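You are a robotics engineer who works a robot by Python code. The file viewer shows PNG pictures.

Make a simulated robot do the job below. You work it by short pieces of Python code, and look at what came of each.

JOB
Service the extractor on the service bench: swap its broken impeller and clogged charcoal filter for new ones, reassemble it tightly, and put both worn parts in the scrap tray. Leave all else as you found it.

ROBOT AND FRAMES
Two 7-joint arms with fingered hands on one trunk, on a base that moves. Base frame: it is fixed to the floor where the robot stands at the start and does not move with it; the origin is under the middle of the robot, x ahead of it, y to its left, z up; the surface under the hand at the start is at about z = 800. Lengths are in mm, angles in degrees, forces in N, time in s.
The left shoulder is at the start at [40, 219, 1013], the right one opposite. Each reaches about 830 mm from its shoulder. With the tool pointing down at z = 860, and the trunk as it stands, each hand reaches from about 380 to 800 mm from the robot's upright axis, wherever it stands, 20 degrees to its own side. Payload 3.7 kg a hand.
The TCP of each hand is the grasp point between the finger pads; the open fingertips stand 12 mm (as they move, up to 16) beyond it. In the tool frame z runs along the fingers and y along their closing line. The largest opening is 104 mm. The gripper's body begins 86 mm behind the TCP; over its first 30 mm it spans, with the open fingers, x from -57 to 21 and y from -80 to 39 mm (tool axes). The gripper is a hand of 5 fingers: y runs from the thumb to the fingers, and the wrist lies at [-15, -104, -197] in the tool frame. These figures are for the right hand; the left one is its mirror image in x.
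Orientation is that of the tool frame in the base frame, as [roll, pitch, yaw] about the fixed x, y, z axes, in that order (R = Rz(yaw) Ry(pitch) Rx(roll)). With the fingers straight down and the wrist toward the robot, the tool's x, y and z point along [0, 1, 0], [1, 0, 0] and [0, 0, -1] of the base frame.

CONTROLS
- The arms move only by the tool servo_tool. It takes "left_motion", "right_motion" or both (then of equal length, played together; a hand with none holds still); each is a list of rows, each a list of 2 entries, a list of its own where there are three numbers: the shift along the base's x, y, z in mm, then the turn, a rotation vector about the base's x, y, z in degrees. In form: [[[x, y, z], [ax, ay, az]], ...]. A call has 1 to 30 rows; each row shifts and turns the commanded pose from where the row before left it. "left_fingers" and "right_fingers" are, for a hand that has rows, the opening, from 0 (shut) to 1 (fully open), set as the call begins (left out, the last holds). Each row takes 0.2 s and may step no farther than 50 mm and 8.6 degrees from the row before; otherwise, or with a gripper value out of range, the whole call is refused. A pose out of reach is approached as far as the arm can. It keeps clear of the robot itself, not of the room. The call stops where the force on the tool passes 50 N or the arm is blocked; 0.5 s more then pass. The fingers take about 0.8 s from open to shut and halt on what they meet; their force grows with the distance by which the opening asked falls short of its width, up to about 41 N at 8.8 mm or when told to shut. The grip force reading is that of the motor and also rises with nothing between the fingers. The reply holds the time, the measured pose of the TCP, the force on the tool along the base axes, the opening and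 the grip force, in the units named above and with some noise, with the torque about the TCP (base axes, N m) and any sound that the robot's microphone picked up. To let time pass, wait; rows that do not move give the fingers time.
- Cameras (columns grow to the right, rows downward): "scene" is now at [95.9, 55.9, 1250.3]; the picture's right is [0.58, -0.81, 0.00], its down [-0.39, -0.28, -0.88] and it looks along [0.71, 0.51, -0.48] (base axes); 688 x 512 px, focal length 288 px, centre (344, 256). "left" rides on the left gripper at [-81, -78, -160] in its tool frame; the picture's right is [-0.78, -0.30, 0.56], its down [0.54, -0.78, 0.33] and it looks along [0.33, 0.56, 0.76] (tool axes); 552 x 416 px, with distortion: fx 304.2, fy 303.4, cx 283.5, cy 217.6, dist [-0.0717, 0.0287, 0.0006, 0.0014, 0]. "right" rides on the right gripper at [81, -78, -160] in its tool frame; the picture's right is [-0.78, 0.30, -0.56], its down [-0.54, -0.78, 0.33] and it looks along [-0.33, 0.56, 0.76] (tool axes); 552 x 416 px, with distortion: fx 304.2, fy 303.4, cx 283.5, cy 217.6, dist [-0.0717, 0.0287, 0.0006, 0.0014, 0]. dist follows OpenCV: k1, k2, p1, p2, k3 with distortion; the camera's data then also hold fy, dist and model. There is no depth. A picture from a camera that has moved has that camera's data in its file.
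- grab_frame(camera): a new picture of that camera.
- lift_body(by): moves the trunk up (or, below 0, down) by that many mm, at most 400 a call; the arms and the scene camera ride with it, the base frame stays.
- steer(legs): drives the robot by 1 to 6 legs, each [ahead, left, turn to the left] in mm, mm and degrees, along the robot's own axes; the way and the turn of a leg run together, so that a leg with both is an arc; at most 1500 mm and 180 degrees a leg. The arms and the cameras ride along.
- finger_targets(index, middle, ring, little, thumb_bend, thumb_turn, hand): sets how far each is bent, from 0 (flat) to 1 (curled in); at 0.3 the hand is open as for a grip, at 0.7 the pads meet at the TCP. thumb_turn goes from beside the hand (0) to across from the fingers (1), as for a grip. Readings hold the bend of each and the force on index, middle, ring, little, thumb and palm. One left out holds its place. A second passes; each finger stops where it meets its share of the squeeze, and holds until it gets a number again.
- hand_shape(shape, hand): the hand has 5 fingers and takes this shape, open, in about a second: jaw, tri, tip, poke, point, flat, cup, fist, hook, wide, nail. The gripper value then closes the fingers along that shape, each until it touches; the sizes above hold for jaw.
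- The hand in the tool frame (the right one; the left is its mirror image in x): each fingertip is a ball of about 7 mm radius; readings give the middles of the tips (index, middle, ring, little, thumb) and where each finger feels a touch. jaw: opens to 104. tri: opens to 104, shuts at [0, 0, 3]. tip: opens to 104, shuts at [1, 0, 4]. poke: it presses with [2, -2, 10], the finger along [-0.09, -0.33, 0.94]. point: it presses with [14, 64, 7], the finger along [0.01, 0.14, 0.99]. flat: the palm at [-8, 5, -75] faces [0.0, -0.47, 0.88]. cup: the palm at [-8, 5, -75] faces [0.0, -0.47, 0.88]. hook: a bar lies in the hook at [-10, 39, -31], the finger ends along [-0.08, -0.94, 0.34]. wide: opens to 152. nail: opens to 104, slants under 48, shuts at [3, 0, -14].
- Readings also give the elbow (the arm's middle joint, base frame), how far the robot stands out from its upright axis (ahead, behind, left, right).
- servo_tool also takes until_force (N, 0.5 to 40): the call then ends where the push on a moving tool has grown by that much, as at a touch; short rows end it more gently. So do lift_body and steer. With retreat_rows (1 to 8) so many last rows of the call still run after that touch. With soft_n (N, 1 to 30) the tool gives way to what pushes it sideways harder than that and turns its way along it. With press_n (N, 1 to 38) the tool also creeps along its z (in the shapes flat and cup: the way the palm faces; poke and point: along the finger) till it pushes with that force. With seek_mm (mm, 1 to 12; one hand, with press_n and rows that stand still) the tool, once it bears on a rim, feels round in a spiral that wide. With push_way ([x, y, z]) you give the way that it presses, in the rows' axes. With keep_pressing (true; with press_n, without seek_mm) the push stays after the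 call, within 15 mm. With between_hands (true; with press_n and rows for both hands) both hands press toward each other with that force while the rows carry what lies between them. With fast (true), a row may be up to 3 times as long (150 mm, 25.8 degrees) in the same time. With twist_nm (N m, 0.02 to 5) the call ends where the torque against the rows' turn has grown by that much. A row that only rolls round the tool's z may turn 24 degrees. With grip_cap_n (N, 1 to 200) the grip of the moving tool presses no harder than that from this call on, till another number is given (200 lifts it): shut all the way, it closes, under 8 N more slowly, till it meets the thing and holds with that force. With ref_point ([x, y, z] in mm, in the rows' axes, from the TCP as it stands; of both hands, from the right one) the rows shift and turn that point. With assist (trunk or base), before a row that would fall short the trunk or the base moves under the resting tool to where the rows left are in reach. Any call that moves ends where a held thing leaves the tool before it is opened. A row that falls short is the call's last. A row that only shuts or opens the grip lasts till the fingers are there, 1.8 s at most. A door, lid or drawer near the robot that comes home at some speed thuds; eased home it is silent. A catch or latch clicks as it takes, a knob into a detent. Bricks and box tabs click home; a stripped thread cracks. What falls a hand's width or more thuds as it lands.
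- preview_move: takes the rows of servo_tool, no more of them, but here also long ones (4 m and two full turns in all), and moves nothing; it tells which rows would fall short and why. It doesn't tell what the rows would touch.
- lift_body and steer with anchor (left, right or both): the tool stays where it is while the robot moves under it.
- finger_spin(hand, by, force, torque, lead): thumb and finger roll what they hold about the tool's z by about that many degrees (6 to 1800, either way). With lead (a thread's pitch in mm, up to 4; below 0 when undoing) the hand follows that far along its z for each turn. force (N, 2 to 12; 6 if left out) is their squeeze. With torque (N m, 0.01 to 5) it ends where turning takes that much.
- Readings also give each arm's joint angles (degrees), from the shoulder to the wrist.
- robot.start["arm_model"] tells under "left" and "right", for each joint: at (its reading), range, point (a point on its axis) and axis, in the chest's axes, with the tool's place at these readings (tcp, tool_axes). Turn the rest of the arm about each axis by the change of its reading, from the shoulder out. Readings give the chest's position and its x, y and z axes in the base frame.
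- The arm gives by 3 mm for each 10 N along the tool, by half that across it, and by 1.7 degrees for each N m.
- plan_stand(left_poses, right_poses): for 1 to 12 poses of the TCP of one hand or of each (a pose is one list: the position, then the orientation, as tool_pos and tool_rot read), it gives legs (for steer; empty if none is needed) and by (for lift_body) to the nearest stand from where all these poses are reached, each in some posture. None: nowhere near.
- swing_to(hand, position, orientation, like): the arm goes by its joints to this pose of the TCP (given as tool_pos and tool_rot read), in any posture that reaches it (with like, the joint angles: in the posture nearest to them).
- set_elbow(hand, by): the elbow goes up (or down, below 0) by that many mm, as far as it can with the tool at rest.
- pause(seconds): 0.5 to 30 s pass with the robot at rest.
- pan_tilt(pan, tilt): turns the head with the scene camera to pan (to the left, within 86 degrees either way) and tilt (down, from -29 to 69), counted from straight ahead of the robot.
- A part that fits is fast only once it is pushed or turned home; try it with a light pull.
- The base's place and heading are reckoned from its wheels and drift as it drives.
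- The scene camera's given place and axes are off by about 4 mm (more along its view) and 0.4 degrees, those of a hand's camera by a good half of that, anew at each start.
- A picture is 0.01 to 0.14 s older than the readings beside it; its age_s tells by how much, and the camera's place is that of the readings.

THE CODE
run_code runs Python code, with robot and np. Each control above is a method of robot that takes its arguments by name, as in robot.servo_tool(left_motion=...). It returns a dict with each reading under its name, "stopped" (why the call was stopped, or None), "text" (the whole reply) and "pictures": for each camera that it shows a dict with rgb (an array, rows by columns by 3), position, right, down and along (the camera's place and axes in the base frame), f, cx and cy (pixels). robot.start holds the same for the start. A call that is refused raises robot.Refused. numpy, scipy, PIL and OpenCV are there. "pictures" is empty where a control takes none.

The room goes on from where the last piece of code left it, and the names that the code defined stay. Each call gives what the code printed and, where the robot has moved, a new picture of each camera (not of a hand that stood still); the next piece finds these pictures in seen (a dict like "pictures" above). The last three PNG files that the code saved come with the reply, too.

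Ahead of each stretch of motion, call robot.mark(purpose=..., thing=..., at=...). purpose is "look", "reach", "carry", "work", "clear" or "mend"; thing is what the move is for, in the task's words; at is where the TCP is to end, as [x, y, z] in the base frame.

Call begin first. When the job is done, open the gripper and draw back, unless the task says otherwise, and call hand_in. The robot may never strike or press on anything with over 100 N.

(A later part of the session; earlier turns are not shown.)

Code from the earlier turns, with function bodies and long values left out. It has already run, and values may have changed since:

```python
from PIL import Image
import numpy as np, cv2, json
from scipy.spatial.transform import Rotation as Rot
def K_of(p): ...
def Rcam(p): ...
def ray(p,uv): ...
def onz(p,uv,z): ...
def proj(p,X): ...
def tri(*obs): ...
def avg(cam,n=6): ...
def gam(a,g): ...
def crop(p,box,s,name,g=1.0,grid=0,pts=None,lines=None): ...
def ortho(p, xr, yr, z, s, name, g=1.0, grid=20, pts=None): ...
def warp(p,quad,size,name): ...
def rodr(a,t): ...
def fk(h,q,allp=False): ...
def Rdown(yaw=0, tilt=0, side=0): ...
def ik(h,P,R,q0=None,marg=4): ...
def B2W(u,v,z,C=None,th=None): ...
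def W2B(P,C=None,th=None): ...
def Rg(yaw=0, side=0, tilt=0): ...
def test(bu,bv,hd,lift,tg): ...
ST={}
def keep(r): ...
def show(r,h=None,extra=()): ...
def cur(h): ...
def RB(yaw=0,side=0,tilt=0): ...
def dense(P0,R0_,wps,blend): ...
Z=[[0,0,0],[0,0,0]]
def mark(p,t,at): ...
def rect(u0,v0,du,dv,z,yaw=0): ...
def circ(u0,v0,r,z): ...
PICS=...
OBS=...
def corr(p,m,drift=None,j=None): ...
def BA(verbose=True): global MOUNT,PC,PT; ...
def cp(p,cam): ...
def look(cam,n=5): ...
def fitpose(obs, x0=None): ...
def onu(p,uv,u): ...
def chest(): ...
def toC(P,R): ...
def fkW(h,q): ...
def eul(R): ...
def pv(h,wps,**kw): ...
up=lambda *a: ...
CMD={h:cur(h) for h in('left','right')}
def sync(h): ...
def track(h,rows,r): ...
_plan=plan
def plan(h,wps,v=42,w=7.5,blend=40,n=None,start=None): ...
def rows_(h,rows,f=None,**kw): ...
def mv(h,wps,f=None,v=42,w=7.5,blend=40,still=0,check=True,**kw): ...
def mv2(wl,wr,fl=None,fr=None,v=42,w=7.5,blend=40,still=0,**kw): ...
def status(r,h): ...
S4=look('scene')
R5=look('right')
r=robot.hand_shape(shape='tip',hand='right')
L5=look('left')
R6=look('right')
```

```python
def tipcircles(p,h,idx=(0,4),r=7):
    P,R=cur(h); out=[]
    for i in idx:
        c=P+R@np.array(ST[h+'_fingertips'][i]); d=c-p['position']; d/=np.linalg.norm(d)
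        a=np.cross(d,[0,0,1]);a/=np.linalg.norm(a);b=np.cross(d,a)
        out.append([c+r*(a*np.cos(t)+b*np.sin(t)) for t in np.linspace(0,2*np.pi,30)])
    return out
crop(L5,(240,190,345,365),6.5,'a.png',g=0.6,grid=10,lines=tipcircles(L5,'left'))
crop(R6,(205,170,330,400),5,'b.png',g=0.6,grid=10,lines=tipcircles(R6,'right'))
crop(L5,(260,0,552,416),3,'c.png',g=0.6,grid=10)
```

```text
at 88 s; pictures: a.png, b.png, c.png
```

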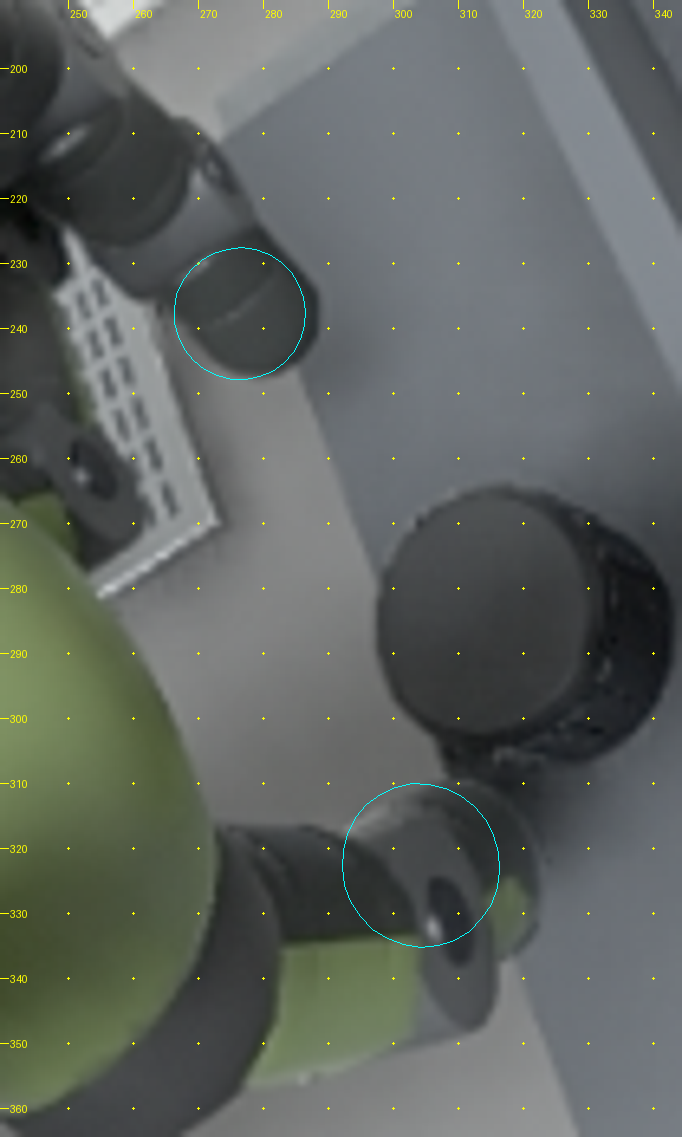

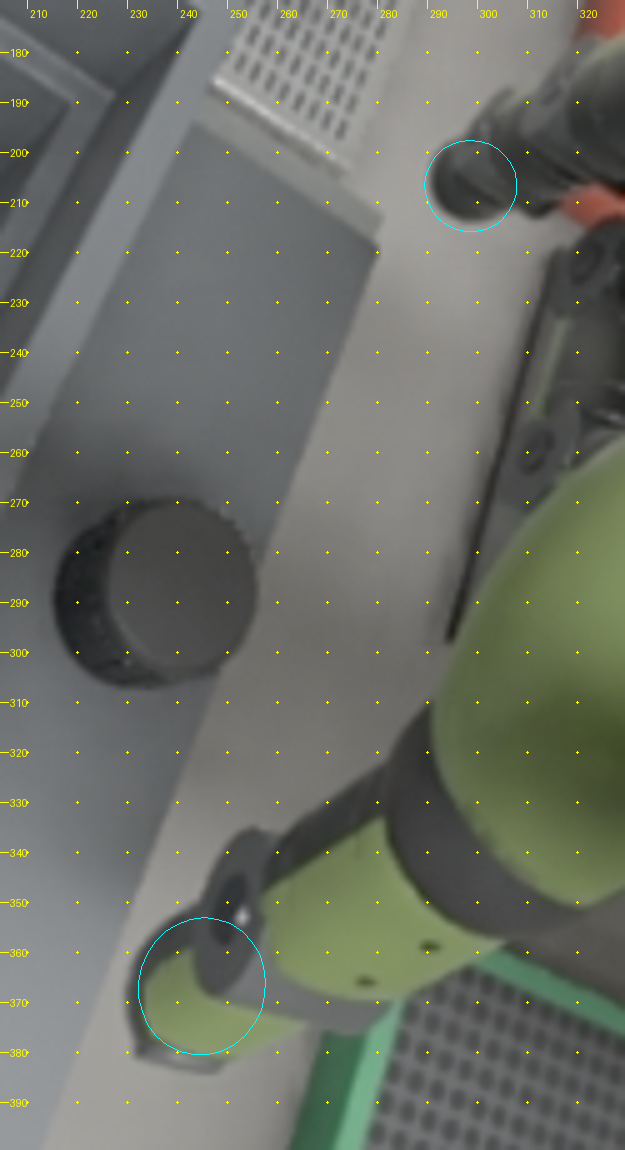

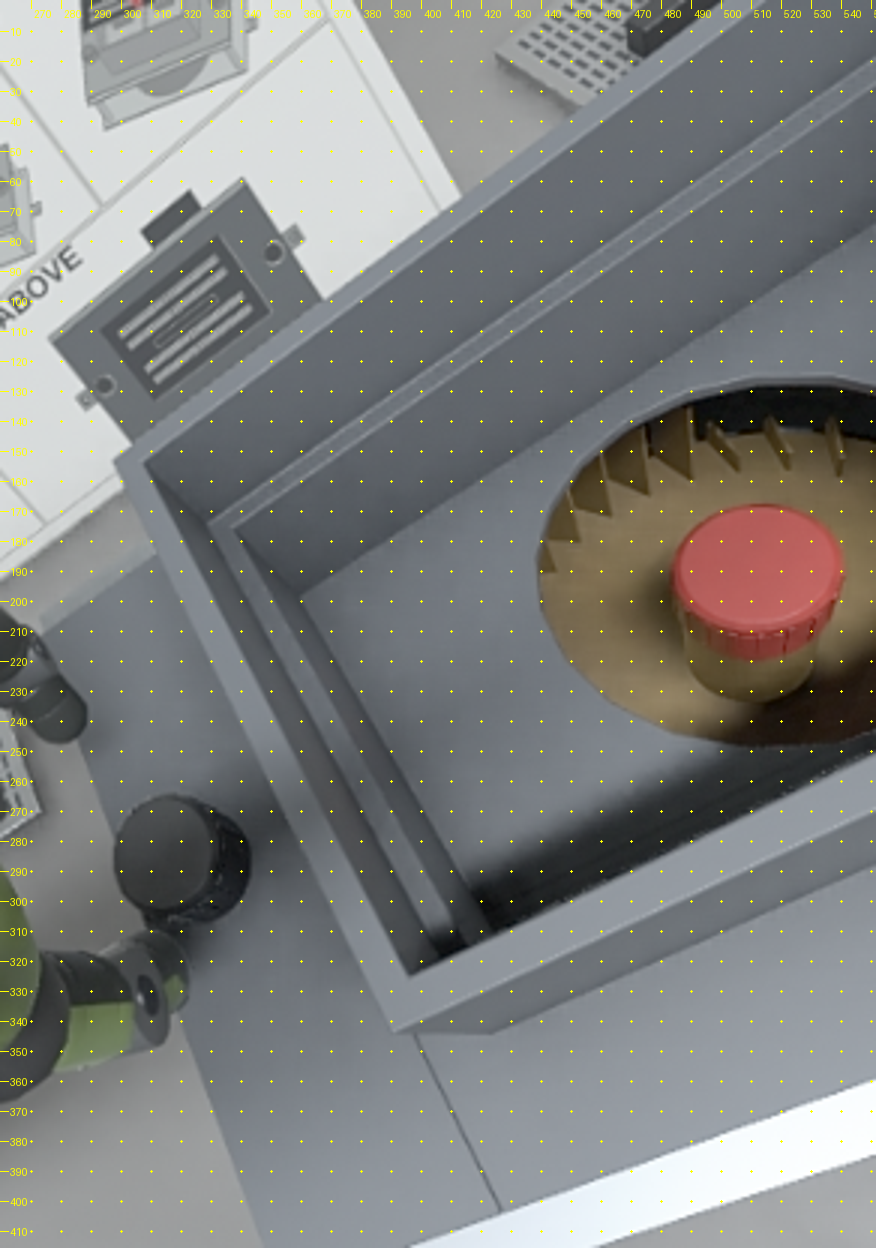

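```python
def uncorr(q,cam):
    m=MOUNT[cam]; p=dict(q); R=Rot.from_rotvec(np.radians(m[3:6])).as_matrix().T@Rcam(q)
    p['position']=q['position']-R.T@m[:3]; p['right'],p['down'],p['along']=R; return p
for n,cam in dict(L5='left',L3='left',L2='left',R6='right',R3='right',R4='right',S2='scene',S4='scene').items(): PICS[n]=(uncorr(globals()[n],cam),cam,1)
OBS['kL'].update(L5=(314,283.3),S4=(266.4,265.7)); OBS['kR'].update(R6=(240.8,286.5),S4=(424.7,266))
OBS['oFL']=dict(L5=(390.3,343.5),L3=(266.5,403),L2=(352,377.5),R4=(69.5,287.5),S2=(281.5,279.5),S4=(281.3,278.3))
OBS['oBL']=dict(L5=(297.3,153),R4=(190.5,125),S2=(290.7,221.7),S4=(290.7,220))
OBS['oFR']=dict(R6=(171.5,338),R3=(297,396),S2=(408.7,279.5),S4=(409.7,278.5))
OBS['oBR']=dict(R6=(255.5,168),R3=(335,242),S2=(399.2,222),S4=(400,220.3))
OBS['iFL']=dict(L5=(396,324.7),L3=(272.5,392),L2=(356.5,366.7),R4=(88,283.5),S2=(285.7,275.7),S4=(285.5,274.7))
OBS['iBL']=dict(L5=(307.3,153.7),L3=(234,246),L2=(305.5,243),R4=(192.5,137),S2=(293.7,224.2),S4=(293.7,222.5))
OBS['iFR']=dict(R6=(167,322.7),R3=(291.5,383.5),R4=(388.5,410.5),S2=(404.5,276.3),S4=(405.4,275))
OBS['iBR']=dict(R6=(244.5,171.5),S2=(396.5,224.6),S4=(397.2,222.6))
OBS['shBR'].update(L2=(394.5,145),L3=(359.3,140),R3=(248,173))
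OBS['pL'].update(L5=(275.5,112.3),L2=(279.7,173.5),L3=(237.3,170))
OBS['pBR'].update(L2=(354.5,164.5),L3=(316.7,161.5),R3=(216,141.5),R4=(267,160))
OBS['cBL'].update(L5=(274,209.5),L2=(281,270) ); del OBS['cBL']['L2']
OBS['cBR'].update(R6=(280.3,219))
OBS['bFL'].update(L5=(423.5,344.3),R4=(88,314)); OBS['bFR'].update(R6=(141.5,340))
del OBS['fBL']['R1'],OBS['fBL']['R2']
OBS['fBL'].update(R3=(333.5,375.5))
OBS['nut']=dict(L5=(512.3,188.5),R6=(65,204.3))
BA()
for n in PICS: 
    if n in ('L5','L3','L2','R6','R3','R4','S2','S4'): globals()[n]=PC[n]
q=cp(PICS['L5'][0],'left');q2=cp(PICS['R6'][0],'right')
crop(q,(240,190,345,365),6.5,'a.png',g=0.6,grid=10,lines=tipcircles(q,'left'))
crop(q2,(0,130,330,400),4,'b.png',g=0.6,grid=10,lines=tipcircles(q2,'right'))
```

```text
[[ 0.47  0.8   8.38 -0.1  -0.    0.1 ]
 [ 1.82  0.33  5.01  0.13  0.07 -0.11]
 [-0.96 -0.61 -3.1   0.05 -0.05 -0.04]] [-1.63  1.65 -0.25]
S0 0.3 [('gBL', [1.2, -0.1])]
L0 0.36 [('cBL', [0.4, -1.4])]
R0 0.32 []
S1 0.27 []
L1 0.18 []
R1 0.32 []
R2 0.42 [('pL', [0.4, -1.1])]
L5 0.46 []
L3 0.37 []
L2 0.28 []
R6 0.29 []
R3 0.31 []
R4 0.31 []
S2 0.3 []
S4 0.32 []
gFL [-62.6  96.8 964.2]
gBL [ 61.3  97.2 965.3]
gFR [-62.5 -97.1 963. ]
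gBR [ 63.2 -97.3 963.1]
kL [ -0.  139.6 904.3]
kR [  -0.5 -139.6  905.9]
hFL [ -5.2  48.8 977.2]
hFR [ -3.3 -49.3 975.3]
cBL [ 90.  158.9 885.5]
cBR [  89.1 -159.   885.4]
cFL [-89.3 159.1 886.7]
cFR [ -88.5 -159.5  884.9]
bFR [-61.1 -94.6 888.6]
bFL [-61.   94.6 888.6]
s1 [-45.4  79.2 964.1]
s2 [-44.9 -80.  963.9]
shTR [ 348.3  -35.2 1061.8]
shBR [197.6 -35.7 800.8]
shBL [196.6 384.9 802. ]
shTL [ 348.8  385.7 1061.4]
r3 [309.1 124.7 995. ]
r8 [266.7  23.6 925.3]
r2 [303.9 225.5 986.6]
r6 [267.2 225.3 923.1]
x1 [243.3 176.  885.7]
x2 [200.1 174.9 809.7]
k5 [283.7 286.8 951.7]
pL [232.3 121.6 861.5]
pBR [202.  26. 812.]
fBL [  -6.4 -251.   814.8]
fBR [  -9.5 -417.3  819.5]
fFR [-104.2 -417.4  818.1]
fFL [-103.6 -250.9  816.6]
fhBL [ -51.8 -304.2  836.2]
fhFR [ -63.4 -364.2  835.1]
hub [  13.  -527.   836.4]
baseFR [ -98.1 -159.   800.9]
baseFL [-98.8 160.2 800.6]
oFL [-60.4  95.2 957.7]
oBL [ 77.5 100.1 939.5]
oFR [-60.5 -95.9 957.6]
oBR [ 61.2 -95.6 958.4]
iFL [-55.2  89.5 957.5]
iBL [ 54.5  89.9 956.7]
iFR [-54.7 -90.5 956.2]
iBR [ 52.1 -89.5 959.7]
nut [ -0.1  -0.8 875.3]
at 88 s; pictures: a.png, b.png
```

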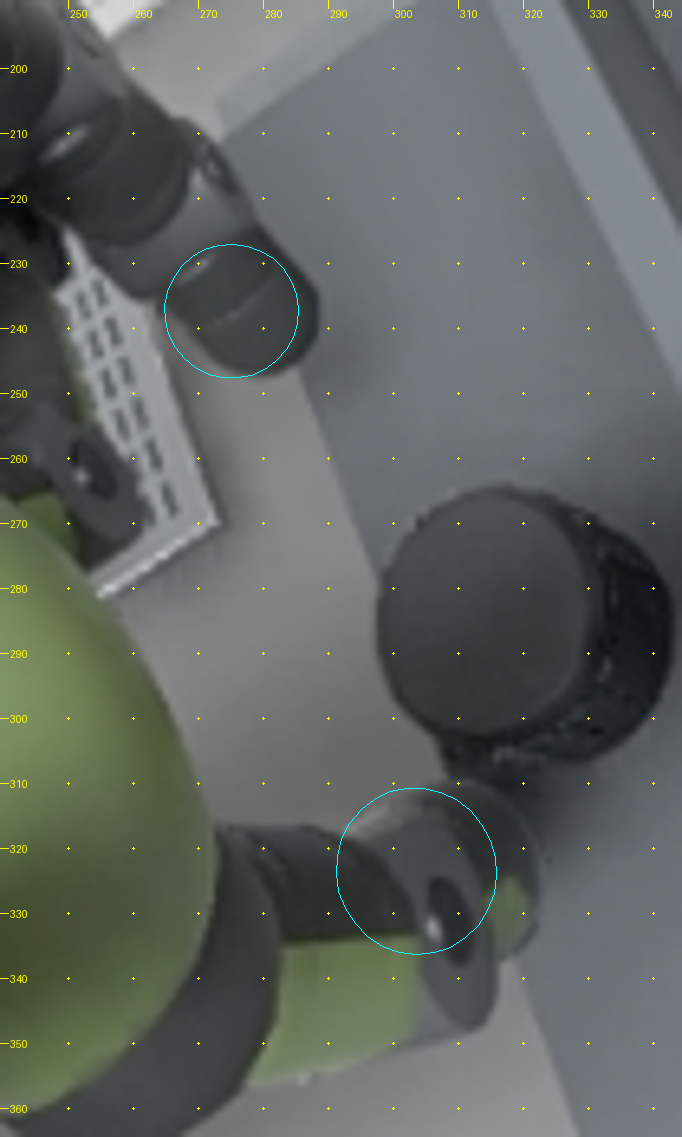

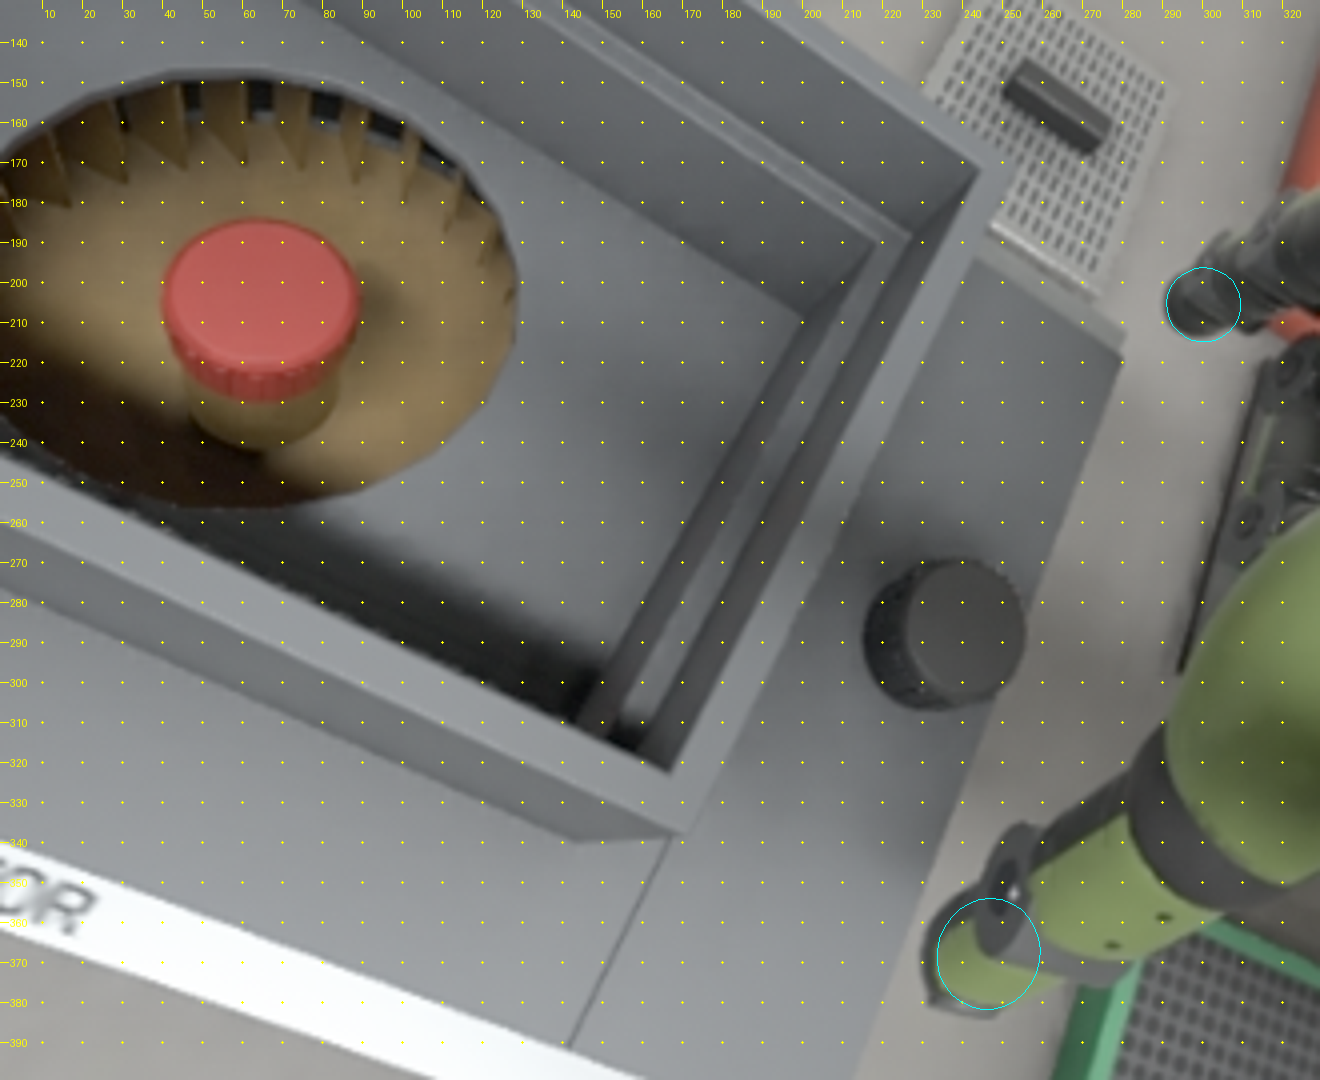

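```python
mark('reach','cover knobs',B2W(0,139.6,902.5))
r=mv2([(B2W(0,139.6,902.5),RB())],[(B2W(-0.3,-139.7,925),RB())],fr=0.42,v=14)
mark('work','left cover knob',B2W(0,139.6,910))
r=robot.finger_spin(hand='left',by=-360,force=10,lead=-1.0); status(r,'left'); print(r['text'][-600:])
```

```text
t 89.7 left uvz [-0.4, 140.1, 903.9] rot [-0.2, -0.0, 0.1] F [-0.5, 0.6, -0.6] Fm None M [-0.02, 0.03, -0.01] open 46.7 grip 0.1 ff [0.0, 0.0, 0.0, 0.0, 0.0, 0.0] touch None STOP: None
t 89.7 right uvz [-0.6, -140.3, 925.6] rot [0.0, -0.0, -0.1] F [-0.3, 0.5, 0.3] Fm None M [0.01, 0.02, 0.02] open 43.7 grip 0.1 ff [0.0, 0.0, 0.0, 0.0, 0.0, 0.1] touch None STOP: None
t 150.9 left uvz [-0.8, 159.5, 939.9] rot [1.2, -1.4, 92.1] F [-3.9, 20.6, -1.3] Fm None M [0.22, 0.03, 0.0] open 100.8 grip 0.1 ff [0.0, 0.0, 0.0, 0.1, 20.4, 0.0] touch [None, None, None, None, [-5.4, -64.9, 6.2]] STOP: the force on the tool changed by as much as was asked; the commanded pose is now the measured one
      fingers rolled : -152.0
      strokes : 2
, -46.8], [-25.0, -6.6, -54.8], [-37.1, -8.0, -62.0], [-0.3, -30.1, 2.8]]
right_joint angles: [92.3, 52.1, -92.5, 138.1, 53.3, -87.6, 89.4]
right_elbow: [390.6, -58.0, 1129.0]
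trunk travel left (down, up): [-358.0, 114.0]
robot x, y, heading: [89.1, 371.6, 6.0]
stands out: [450.0, 368.0, 357.0, 518.0]
chest position: [90.0, 375.8, 1122.3]
chest axes: [[0.9942, 0.1073, -0.0014], [-0.1073, 0.9942, -0.003], [0.0011, 0.0031, 1.0]]
head pan, tilt: [-2.0, 51.9]
stopped: the force on the tool changed by as much as was asked; the commanded pose is now the measured one
fingers rolled: -152.0
strokes: 2
at 151 s; pictures: scene, right, left
```

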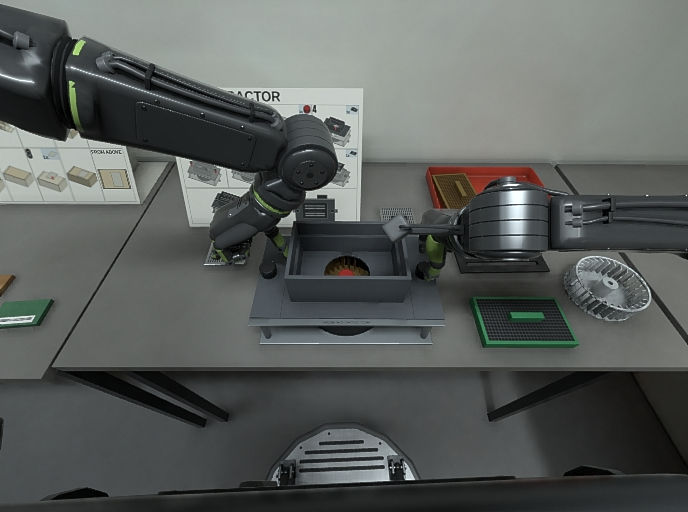

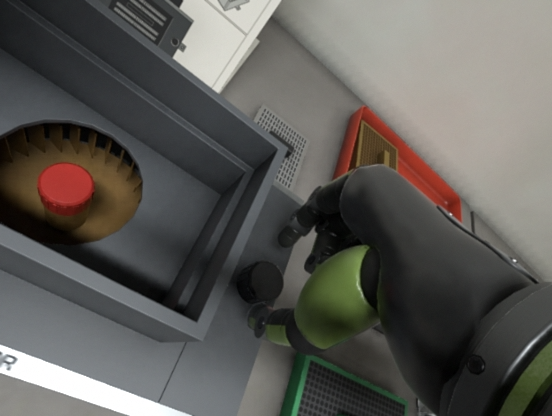

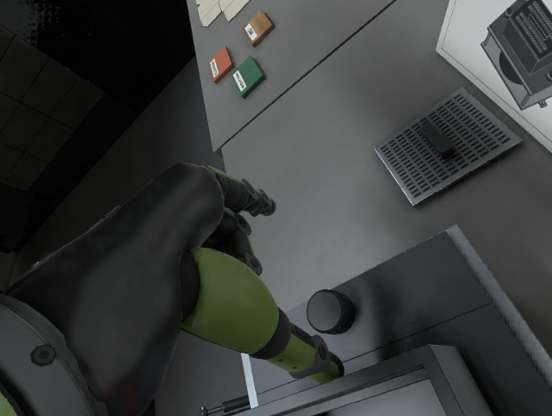

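```python
print(r['left_joint angles'],r['left_elbow'],r['left_fingertips'])
S5=look('scene');L6=look('left')
sync('left')
mark('mend','left cover knob',B2W(0,152,940))
r=rows_('left',[Z,Z],f=0.38)
S6=look('scene');L7=look('left')
print(r['left_fingertips'])
crop(S5,(190,100,350,300),5,'a.png',g=0.6,grid=10)
crop(S6,(190,100,350,300),5,'b.png',g=0.6,grid=10,lines=tipcircles(S6,'left'))
crop(L7,(220,160,480,416),4,'c.png',g=0.5,grid=10,lines=[circ(0,139.6,14,905),circ(0,139.6,14,888),rect(0,0,122,191,958)])
```

```text
[118.2, 15.3, -120.3, 105.4, 106.0, -101.6, 168.1] [377.6, 689.1, 1262.6] [[-0.1, 57.9, 2.3], [9.5, -3.5, -48.0], [24.8, -7.2, -55.7], [36.5, -8.8, -62.4], [-2.0, -56.8, 2.4]]
t 153.3 left uvz [1.0, 148.3, 941.3] rot [1.2, -0.7, 92.0] F [0.1, -0.4, 0.0] Fm [-0.45, 2.55, 0.19] M [-0.03, 0.01, -0.03] open 40.4 grip 0.0 ff [0.0, 0.0, 0.0, 0.0, 0.0, 0.1] touch None STOP: None
[[0.2, 27.0, 3.0], [9.6, -3.4, -47.3], [24.8, -7.2, -55.7], [36.5, -8.8, -62.4], [-0.2, -27.7, 3.6]]
at 153 s; pictures: scene, left, a.png, b.png, c.png
```

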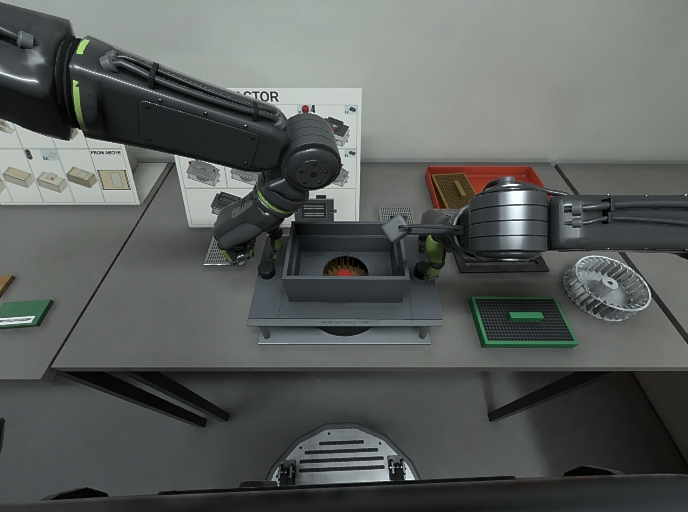

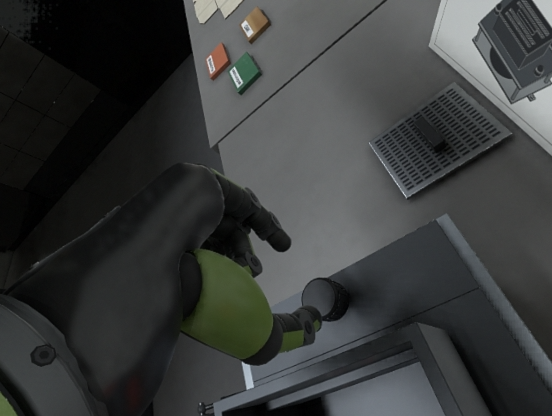

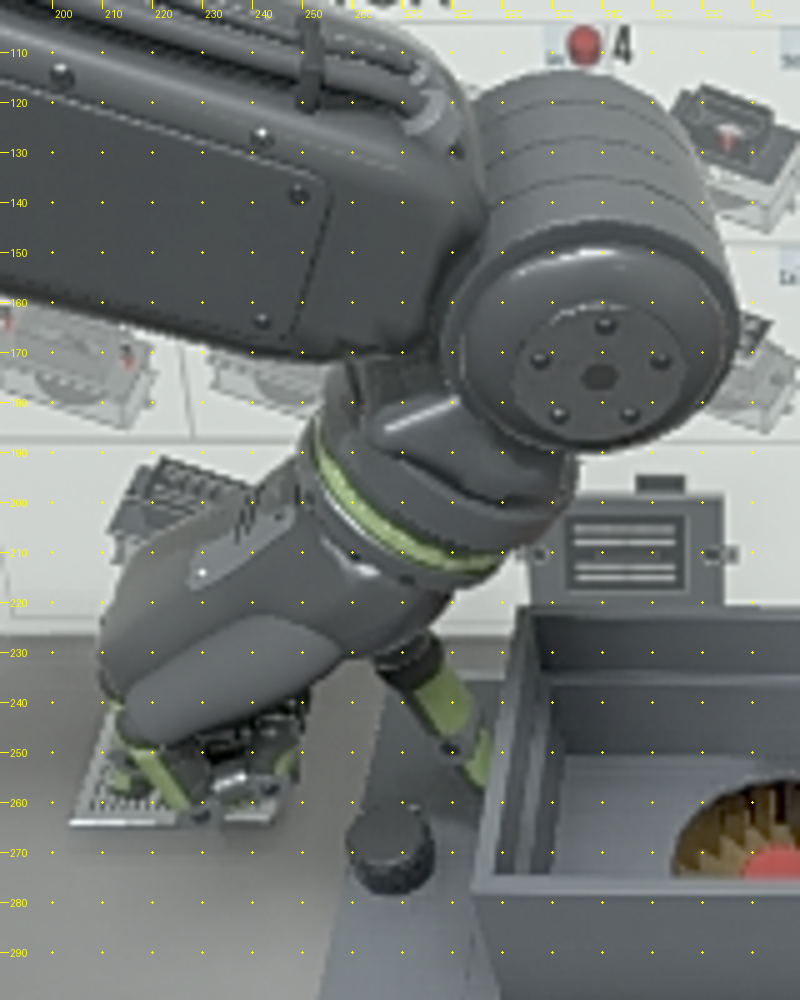

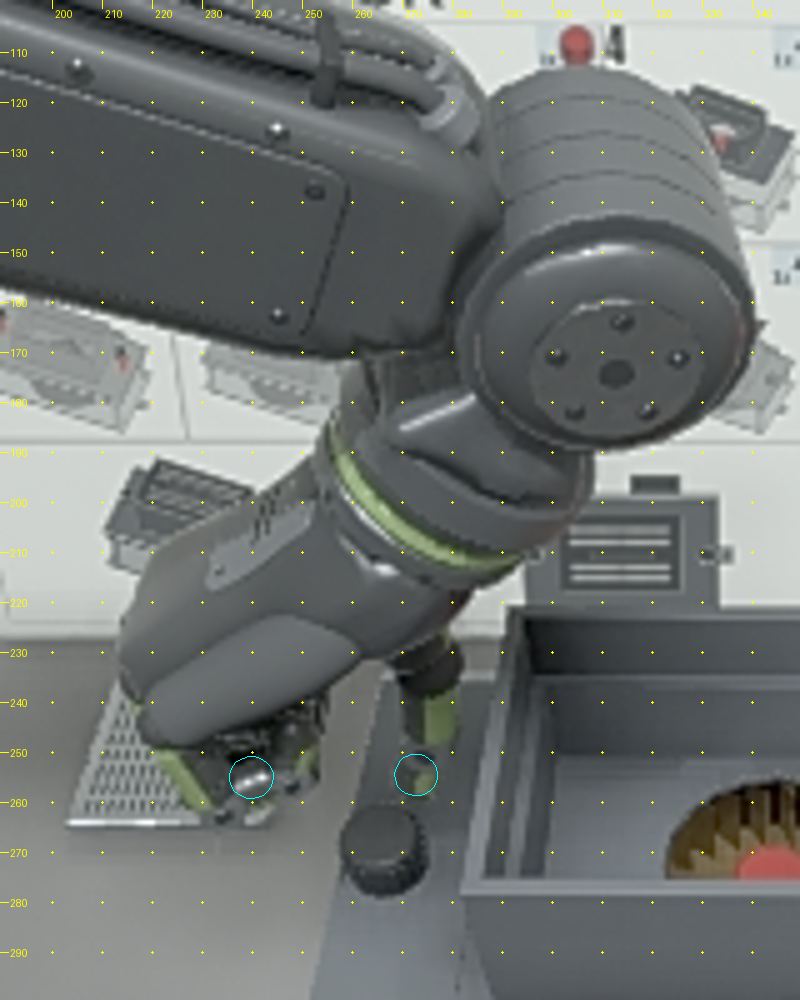

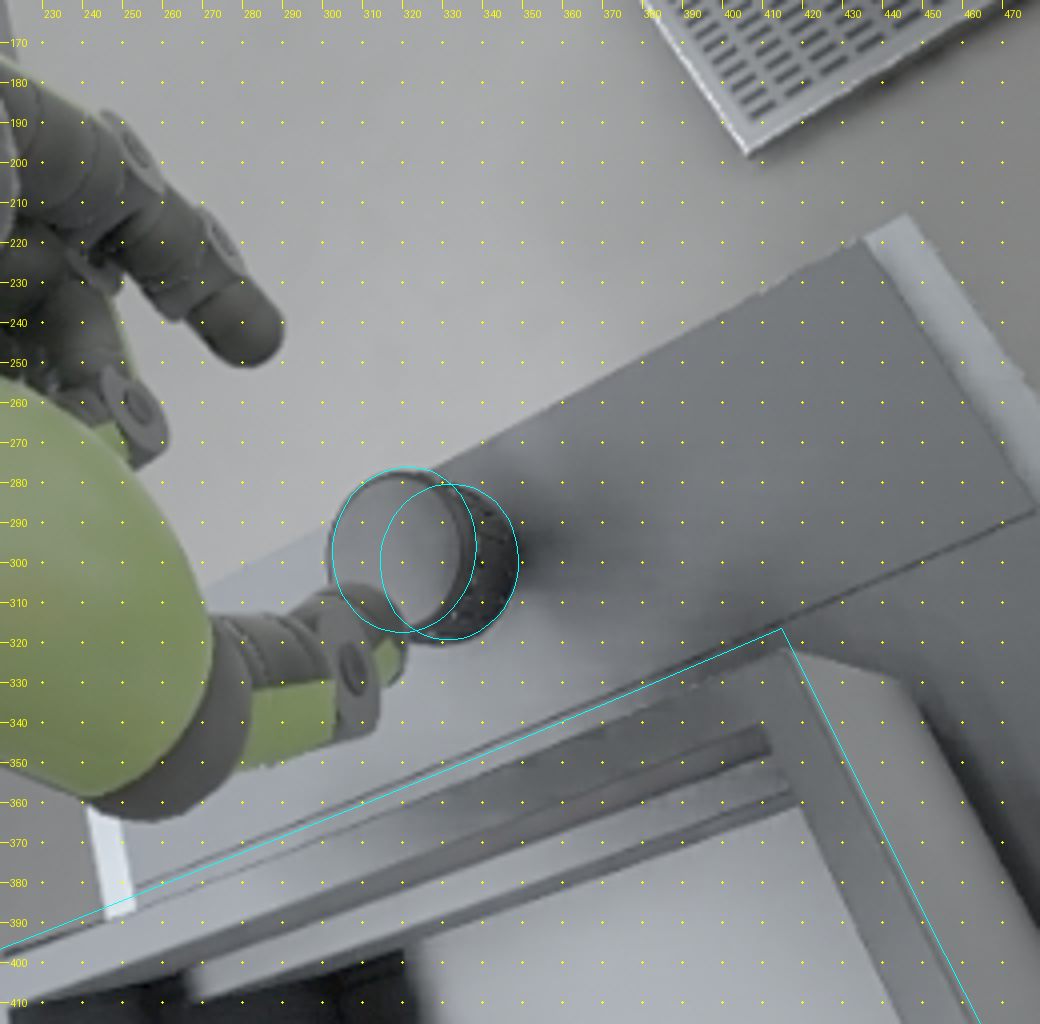

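```python
P,R=cur('left')
def ontool(p,uv,x):
    r_=ray(p,uv);o=p['position'];n=R[:,0]
    X=o+r_*((P+n*x-o)@n)/(r_@n); return (R.T@(X-P)).round()
print('thumb',[ontool(S6,u,0).tolist() for u in [(282.5,231),(281,238),(281,246),(277,255),(279,224)]])
print('palm heel',[ontool(S6,u,20).tolist() for u in [(279,224),(283,218),(293,212)]])
print('little finger',[ontool(S6,u,42).tolist() for u in [(217,243),(221,252),(230,263),(236,264.5),(248,259),(213,228)]])
print(ST['left_joint angles'])
# reach of a turn at both knobs
for h,v,zz in (('left',139.6,903),('right',-139.7,903)):
    P0,R0_=CMD[h]
    for y0,y1 in ([(40,-80),(40,-100)] if h=='left' else [(-40,80),(-50,100)]):
        rows=_plan(h,[(B2W(0,v,zz+25),RB(y0))],start=(P0,R0_),v=100,w=15)+_plan(h,[(B2W(0,v,zz),RB(y0))],start=(B2W(0,v,zz+25),RB(y0)),v=100)+[[[0,0,0],[0,0,(y1-y0)/10]]]*10
        print(h,y0,y1,robot.preview_move(**{h+'_motion':rows})['text'].split('\n')[0])
```

```text
thumb [[0.0, -53.0, -53.0], [0.0, -48.0, -37.0], [0.0, -45.0, -18.0], [-0.0, -35.0, 5.0], [0.0, -50.0, -68.0]]
palm heel [[20.0, -55.0, -87.0], [20.0, -62.0, -99.0], [20.0, -77.0, -109.0]]
little finger [[42.0, 30.0, -74.0], [42.0, 30.0, -55.0], [42.0, 25.0, -29.0], [42.0, 17.0, -25.0], [42.0, -4.0, -38.0], [42.0, 25.0, -103.0]]
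[118.2, 14.8, -119.8, 105.1, 106.2, -101.0, 168.3]
left 40 -80 every row is in reach
left 40 -100 every row is in reach
right -40 80 every row is in reach
right -50 100 every row is in reach
at 153 s; pictures: scene
```

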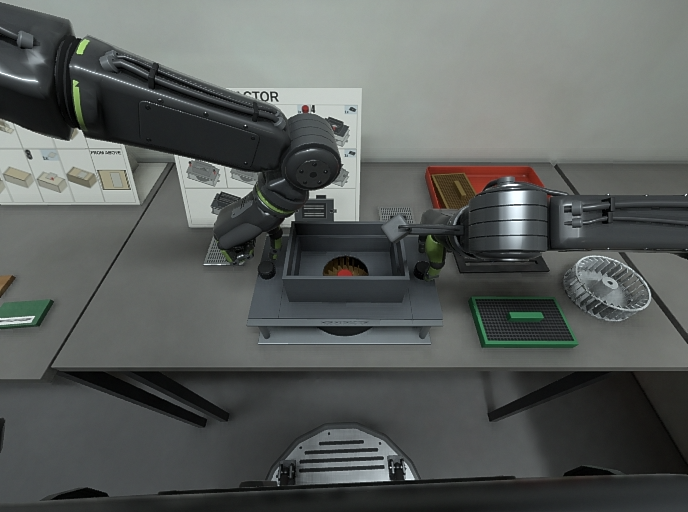

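```python
crop(L7,(170,140,330,380),5,'a.png',g=0.5,grid=10)
for x in (-6,-9,-12): print(x,[ontool(L7,u,x).tolist() for u in [(253,196),(275,218),(309,326),(281,242)]])
```

```text
-6 [[-6.0, 49.0, -22.0], [-6.0, 39.0, -2.0], [-6.0, -36.0, -8.0], [-6.0, 19.0, -6.0]]
-9 [[-9.0, 44.0, -28.0], [-9.0, 35.0, -9.0], [-9.0, -37.0, -14.0], [-9.0, 15.0, -12.0]]
-12 [[-12.0, 39.0, -33.0], [-12.0, 30.0, -15.0], [-12.0, -39.0, -20.0], [-12.0, 11.0, -18.0]]
at 153 s; pictures: a.png
```

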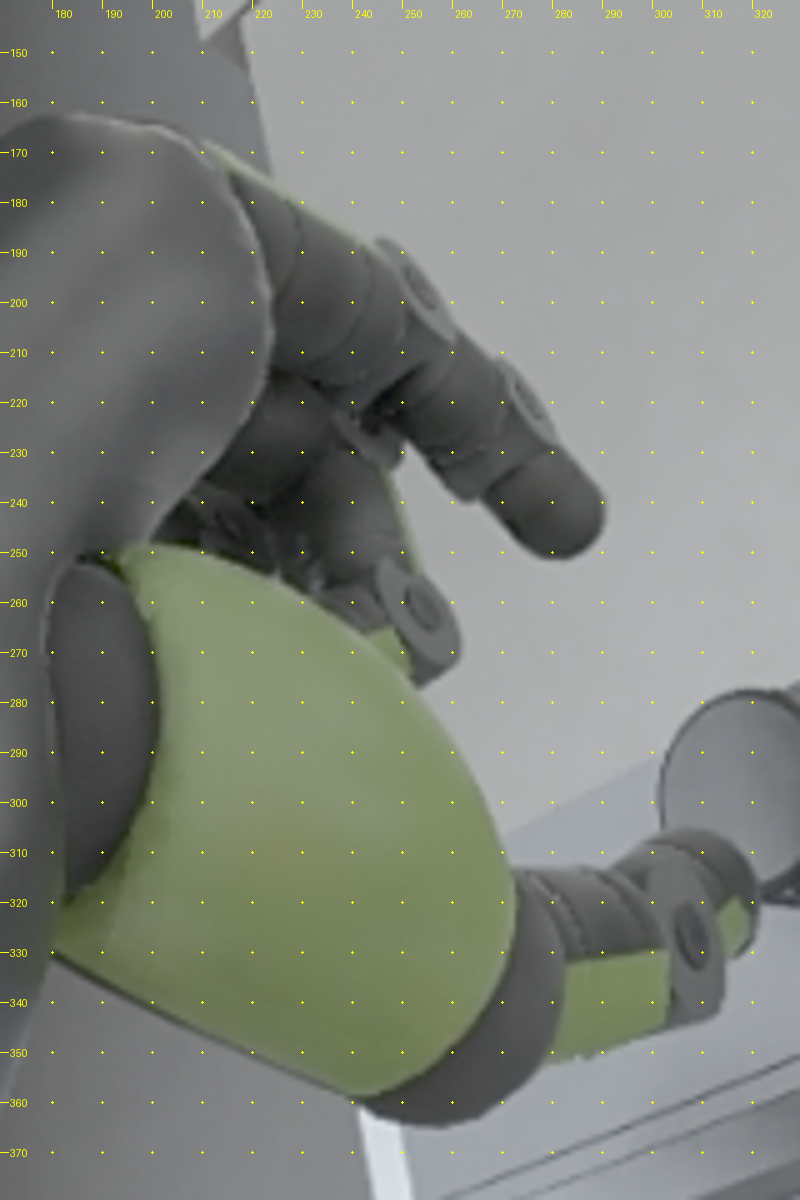

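```python
sync('left')
KL=np.array([0,139.6]);KR=np.array([-0.3,-139.7])
mark('reach','cover knobs',B2W(*KL,903))
r=mv2([(B2W(0,143,935),RB(35)),(B2W(*KL,922),RB(-15)),(B2W(*KL,903),RB(-45))],[(B2W(*KR,922),RB(-25)),(B2W(*KR,903),RB(-40))],fl=0.37,fr=0.37,blend=8)
def both(lr,rr,fl=None,fr=None,quiet=False,**kw):
    a={}
    if lr: a['left_motion']=lr
    if rr: a['right_motion']=rr
    if fl is not None and lr:a['left_fingers']=fl
    if fr is not None and rr:a['right_fingers']=fr
    r=robot.servo_tool(**a,**kw); keep(r)
    for h,x in(('left',lr),('right',rr)):
        if x:
            if not quiet or r['stopped']: status(r,h)
            track(h,x,r)
    return r
r=both([Z],[Z],0,0,grip_cap_n=20)
print(r['left_fingertips'],r['right_fingertips'])
```

```text
t 158.4 left uvz [-1.0, 140.4, 902.5] rot [-0.2, 0.2, -45.2] F [0.0, 0.2, -0.6] Fm None M [0.01, -0.01, 0.01] open 39.1 grip 0.0 ff [0.0, 0.0, 0.0, 0.0, 0.0, 0.0] touch None STOP: None
t 158.4 right uvz [1.5, -140.0, 902.8] rot [0.1, 0.0, -40.1] F [-0.5, 0.6, 0.5] Fm None M [0.0, -0.02, -0.02] open 39.5 grip 0.0 ff [0.1, 0.0, 0.1, 0.0, 0.0, 0.0] touch None STOP: None
t 160.3 left uvz [-0.6, 139.9, 902.5] rot [-0.2, -0.0, -45.0] F [2.1, -0.8, -0.1] Fm [0.84, -0.71, -0.1] M [0.0, -0.04, -0.03] open 21.9 grip 19.7 ff [19.2, 0.0, 0.0, 0.0, 17.9, 0.0] touch [[0.0, 14.1, 3.6], None, None, None, [0.1, -13.4, 1.4]] STOP: None
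t 160.3 right uvz [0.2, -140.2, 902.2] rot [-0.2, -0.0, -40.1] F [-0.8, -4.1, 0.4] Fm [-0.62, -0.85, 0.13] M [0.03, 0.03, 0.06] open 20.6 grip 20.1 ff [20.1, 0.0, 0.1, 0.0, 18.9, 0.1] touch [[0.9, 12.8, 4.6], None, None, None, [1.4, -15.0, 2.6]] STOP: None
[[0.8, 18.3, 4.3], [9.3, -2.3, -54.9], [25.0, -7.0, -62.0], [35.8, -6.7, -68.0], [0.4, -19.6, 1.7]] [[-0.3, 17.0, 3.8], [-9.2, -3.0, -55.7], [-24.4, -6.8, -64.0], [-35.8, -7.9, -68.6], [3.0, -19.1, 2.9]]
at 160 s; pictures: scene, right, left
```

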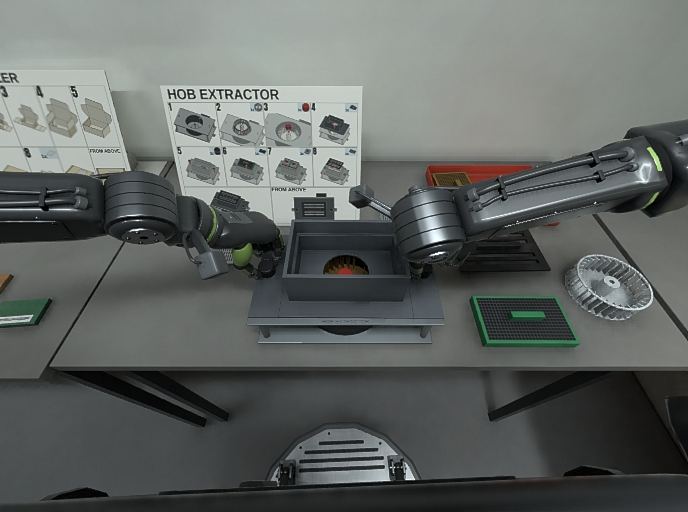

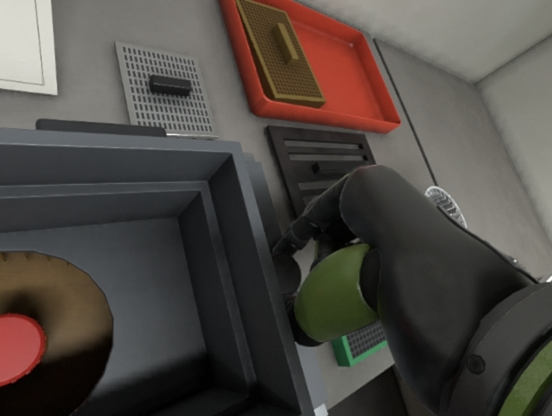

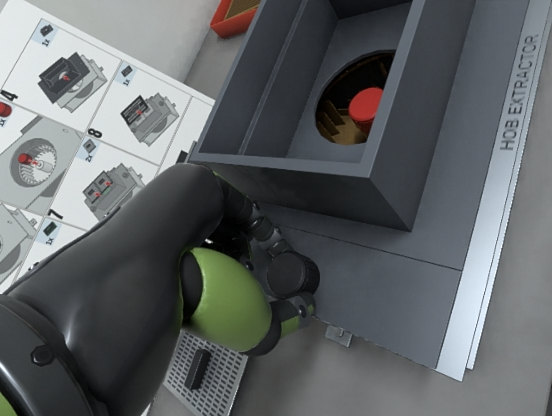

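```python
mark('work','cover knobs',B2W(*KR,903))
turn=lambda a,dz=0:[[0,0,dz],[0,0,a]]
for i in range(5):
    r=both([turn(3)],[turn(3)],quiet=True)
    print(r['t'],[round(Rot.from_matrix(cur(h)[1]@RB().T).as_euler('xyz',degrees=True)[2],1) for h in('left','right')],r['left_moment'],r['right_moment'],r['left_touch'][0],r['left_touch'][4],r['right_touch'][0],r['right_touch'][4],r['stopped'])
```

```text
161.7 [np.float64(-42.1), np.float64(-37.2)] [-0.05, -0.03, -0.04] [0.04, 0.0, -0.02] [-0.7, 15.0, 4.1] [-0.9, -12.7, 2.3] [-0.6, 13.6, 4.3] [1.2, -13.8, 2.5] None
162.4 [np.float64(-39.2), np.float64(-34.1)] [-0.03, -0.01, -0.01] [-0.02, 0.0, 0.0] [-0.4, 14.7, 4.5] [-1.2, -14.0, 1.9] [-1.5, 13.7, 3.8] [0.8, -13.5, 3.3] None
163.1 [np.float64(-36.2), np.float64(-30.9)] [-0.02, -0.02, -0.02] [0.0, -0.03, -0.02] [-0.1, 14.7, 4.2] [-1.0, -13.9, 1.8] [-1.2, 13.8, 4.0] [0.5, -13.9, 2.7] None
163.7 [np.float64(-33.2), np.float64(-28.0)] [-0.02, -0.02, -0.05] [0.03, 0.0, -0.05] [0.6, 15.0, 4.4] [-0.5, -13.4, 1.5] [0.1, 13.9, 4.6] [0.9, -14.4, 2.7] None
164.2 [np.float64(-30.2), np.float64(-25.1)] [0.0, -0.01, -0.02] [0.01, -0.02, -0.06] [-0.9, 15.3, 4.4] [-0.2, -14.3, 1.9] [-0.2, 14.3, 3.5] [0.9, -13.9, 3.2] None
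at 164 s; pictures: scene, right, left
```

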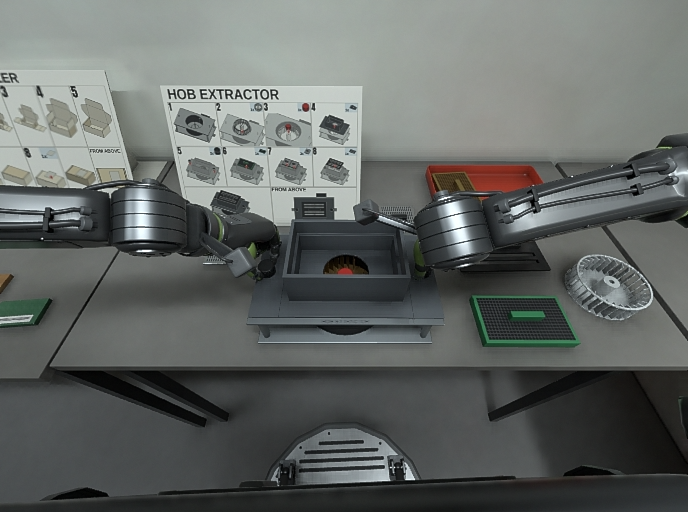

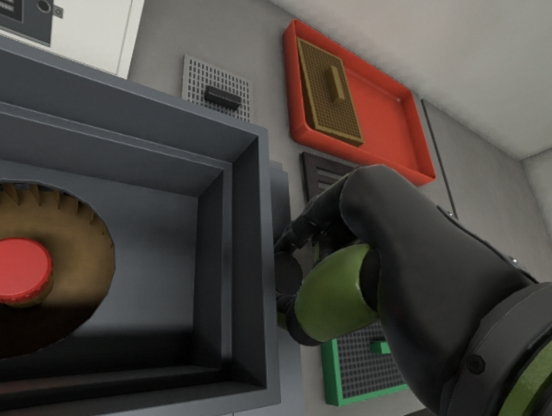

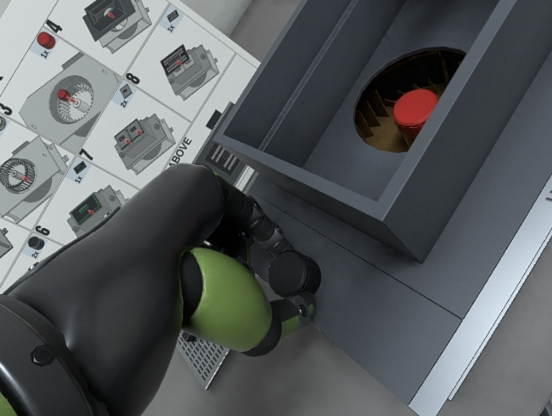

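```python
A0=look('left');B0=look('right')
def yawof(h): return Rot.from_matrix(cur(h)[1]@RB().T).as_euler('xyz',degrees=True)[2]
r=both([turn(17.5,0.1)]*4+[Z,Z],[turn(17.5,0.1)]*4+[Z,Z])
A1=look('left');B1=look('right')
def montage(ims,name,cols=None):
    cols=cols or len(ims); w=max(i.width for i in ims);h=max(i.height for i in ims)
    im=Image.new('RGB',(w*cols,h*((len(ims)+cols-1)//cols)))
    for k,i in enumerate(ims): im.paste(i,(w*(k%cols),h*(k//cols)))
    im.save(name)
montage([crop(p,b,7,None,g=0.45,grid=10) for p,b in((A0,(250,230,335,315)),(A1,(250,230,335,315)),(B0,(235,230,320,315)),(B1,(235,230,320,315)))],'a.png',2)
```

```text
t 165.4 left uvz [-0.8, 141.9, 902.7] rot [-0.3, -0.1, 40.3] F [2.2, -2.4, -0.6] Fm [0.94, -1.38, -0.15] M [-0.01, 0.0, -0.04] open 20.8 grip 19.9 ff [18.1, 0.1, 0.1, 0.1, 17.7, 0.0] touch [[0.1, 13.7, 4.1], None, None, None, [-1.0, -15.2, 2.8]] STOP: None
t 165.4 right uvz [-1.5, -138.8, 901.7] rot [0.1, -0.2, 45.2] F [-4.7, 3.4, 1.2] Fm [-3.99, 4.54, 0.41] M [0.03, 0.02, -0.05] open 22.1 grip 20.1 ff [18.2, 0.0, 0.0, 0.0, 19.5, 0.0] touch [[0.3, 14.1, 4.1], None, None, None, [0.2, -13.9, 1.7]] STOP: None
at 165 s; pictures: scene, right, left, a.png
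```

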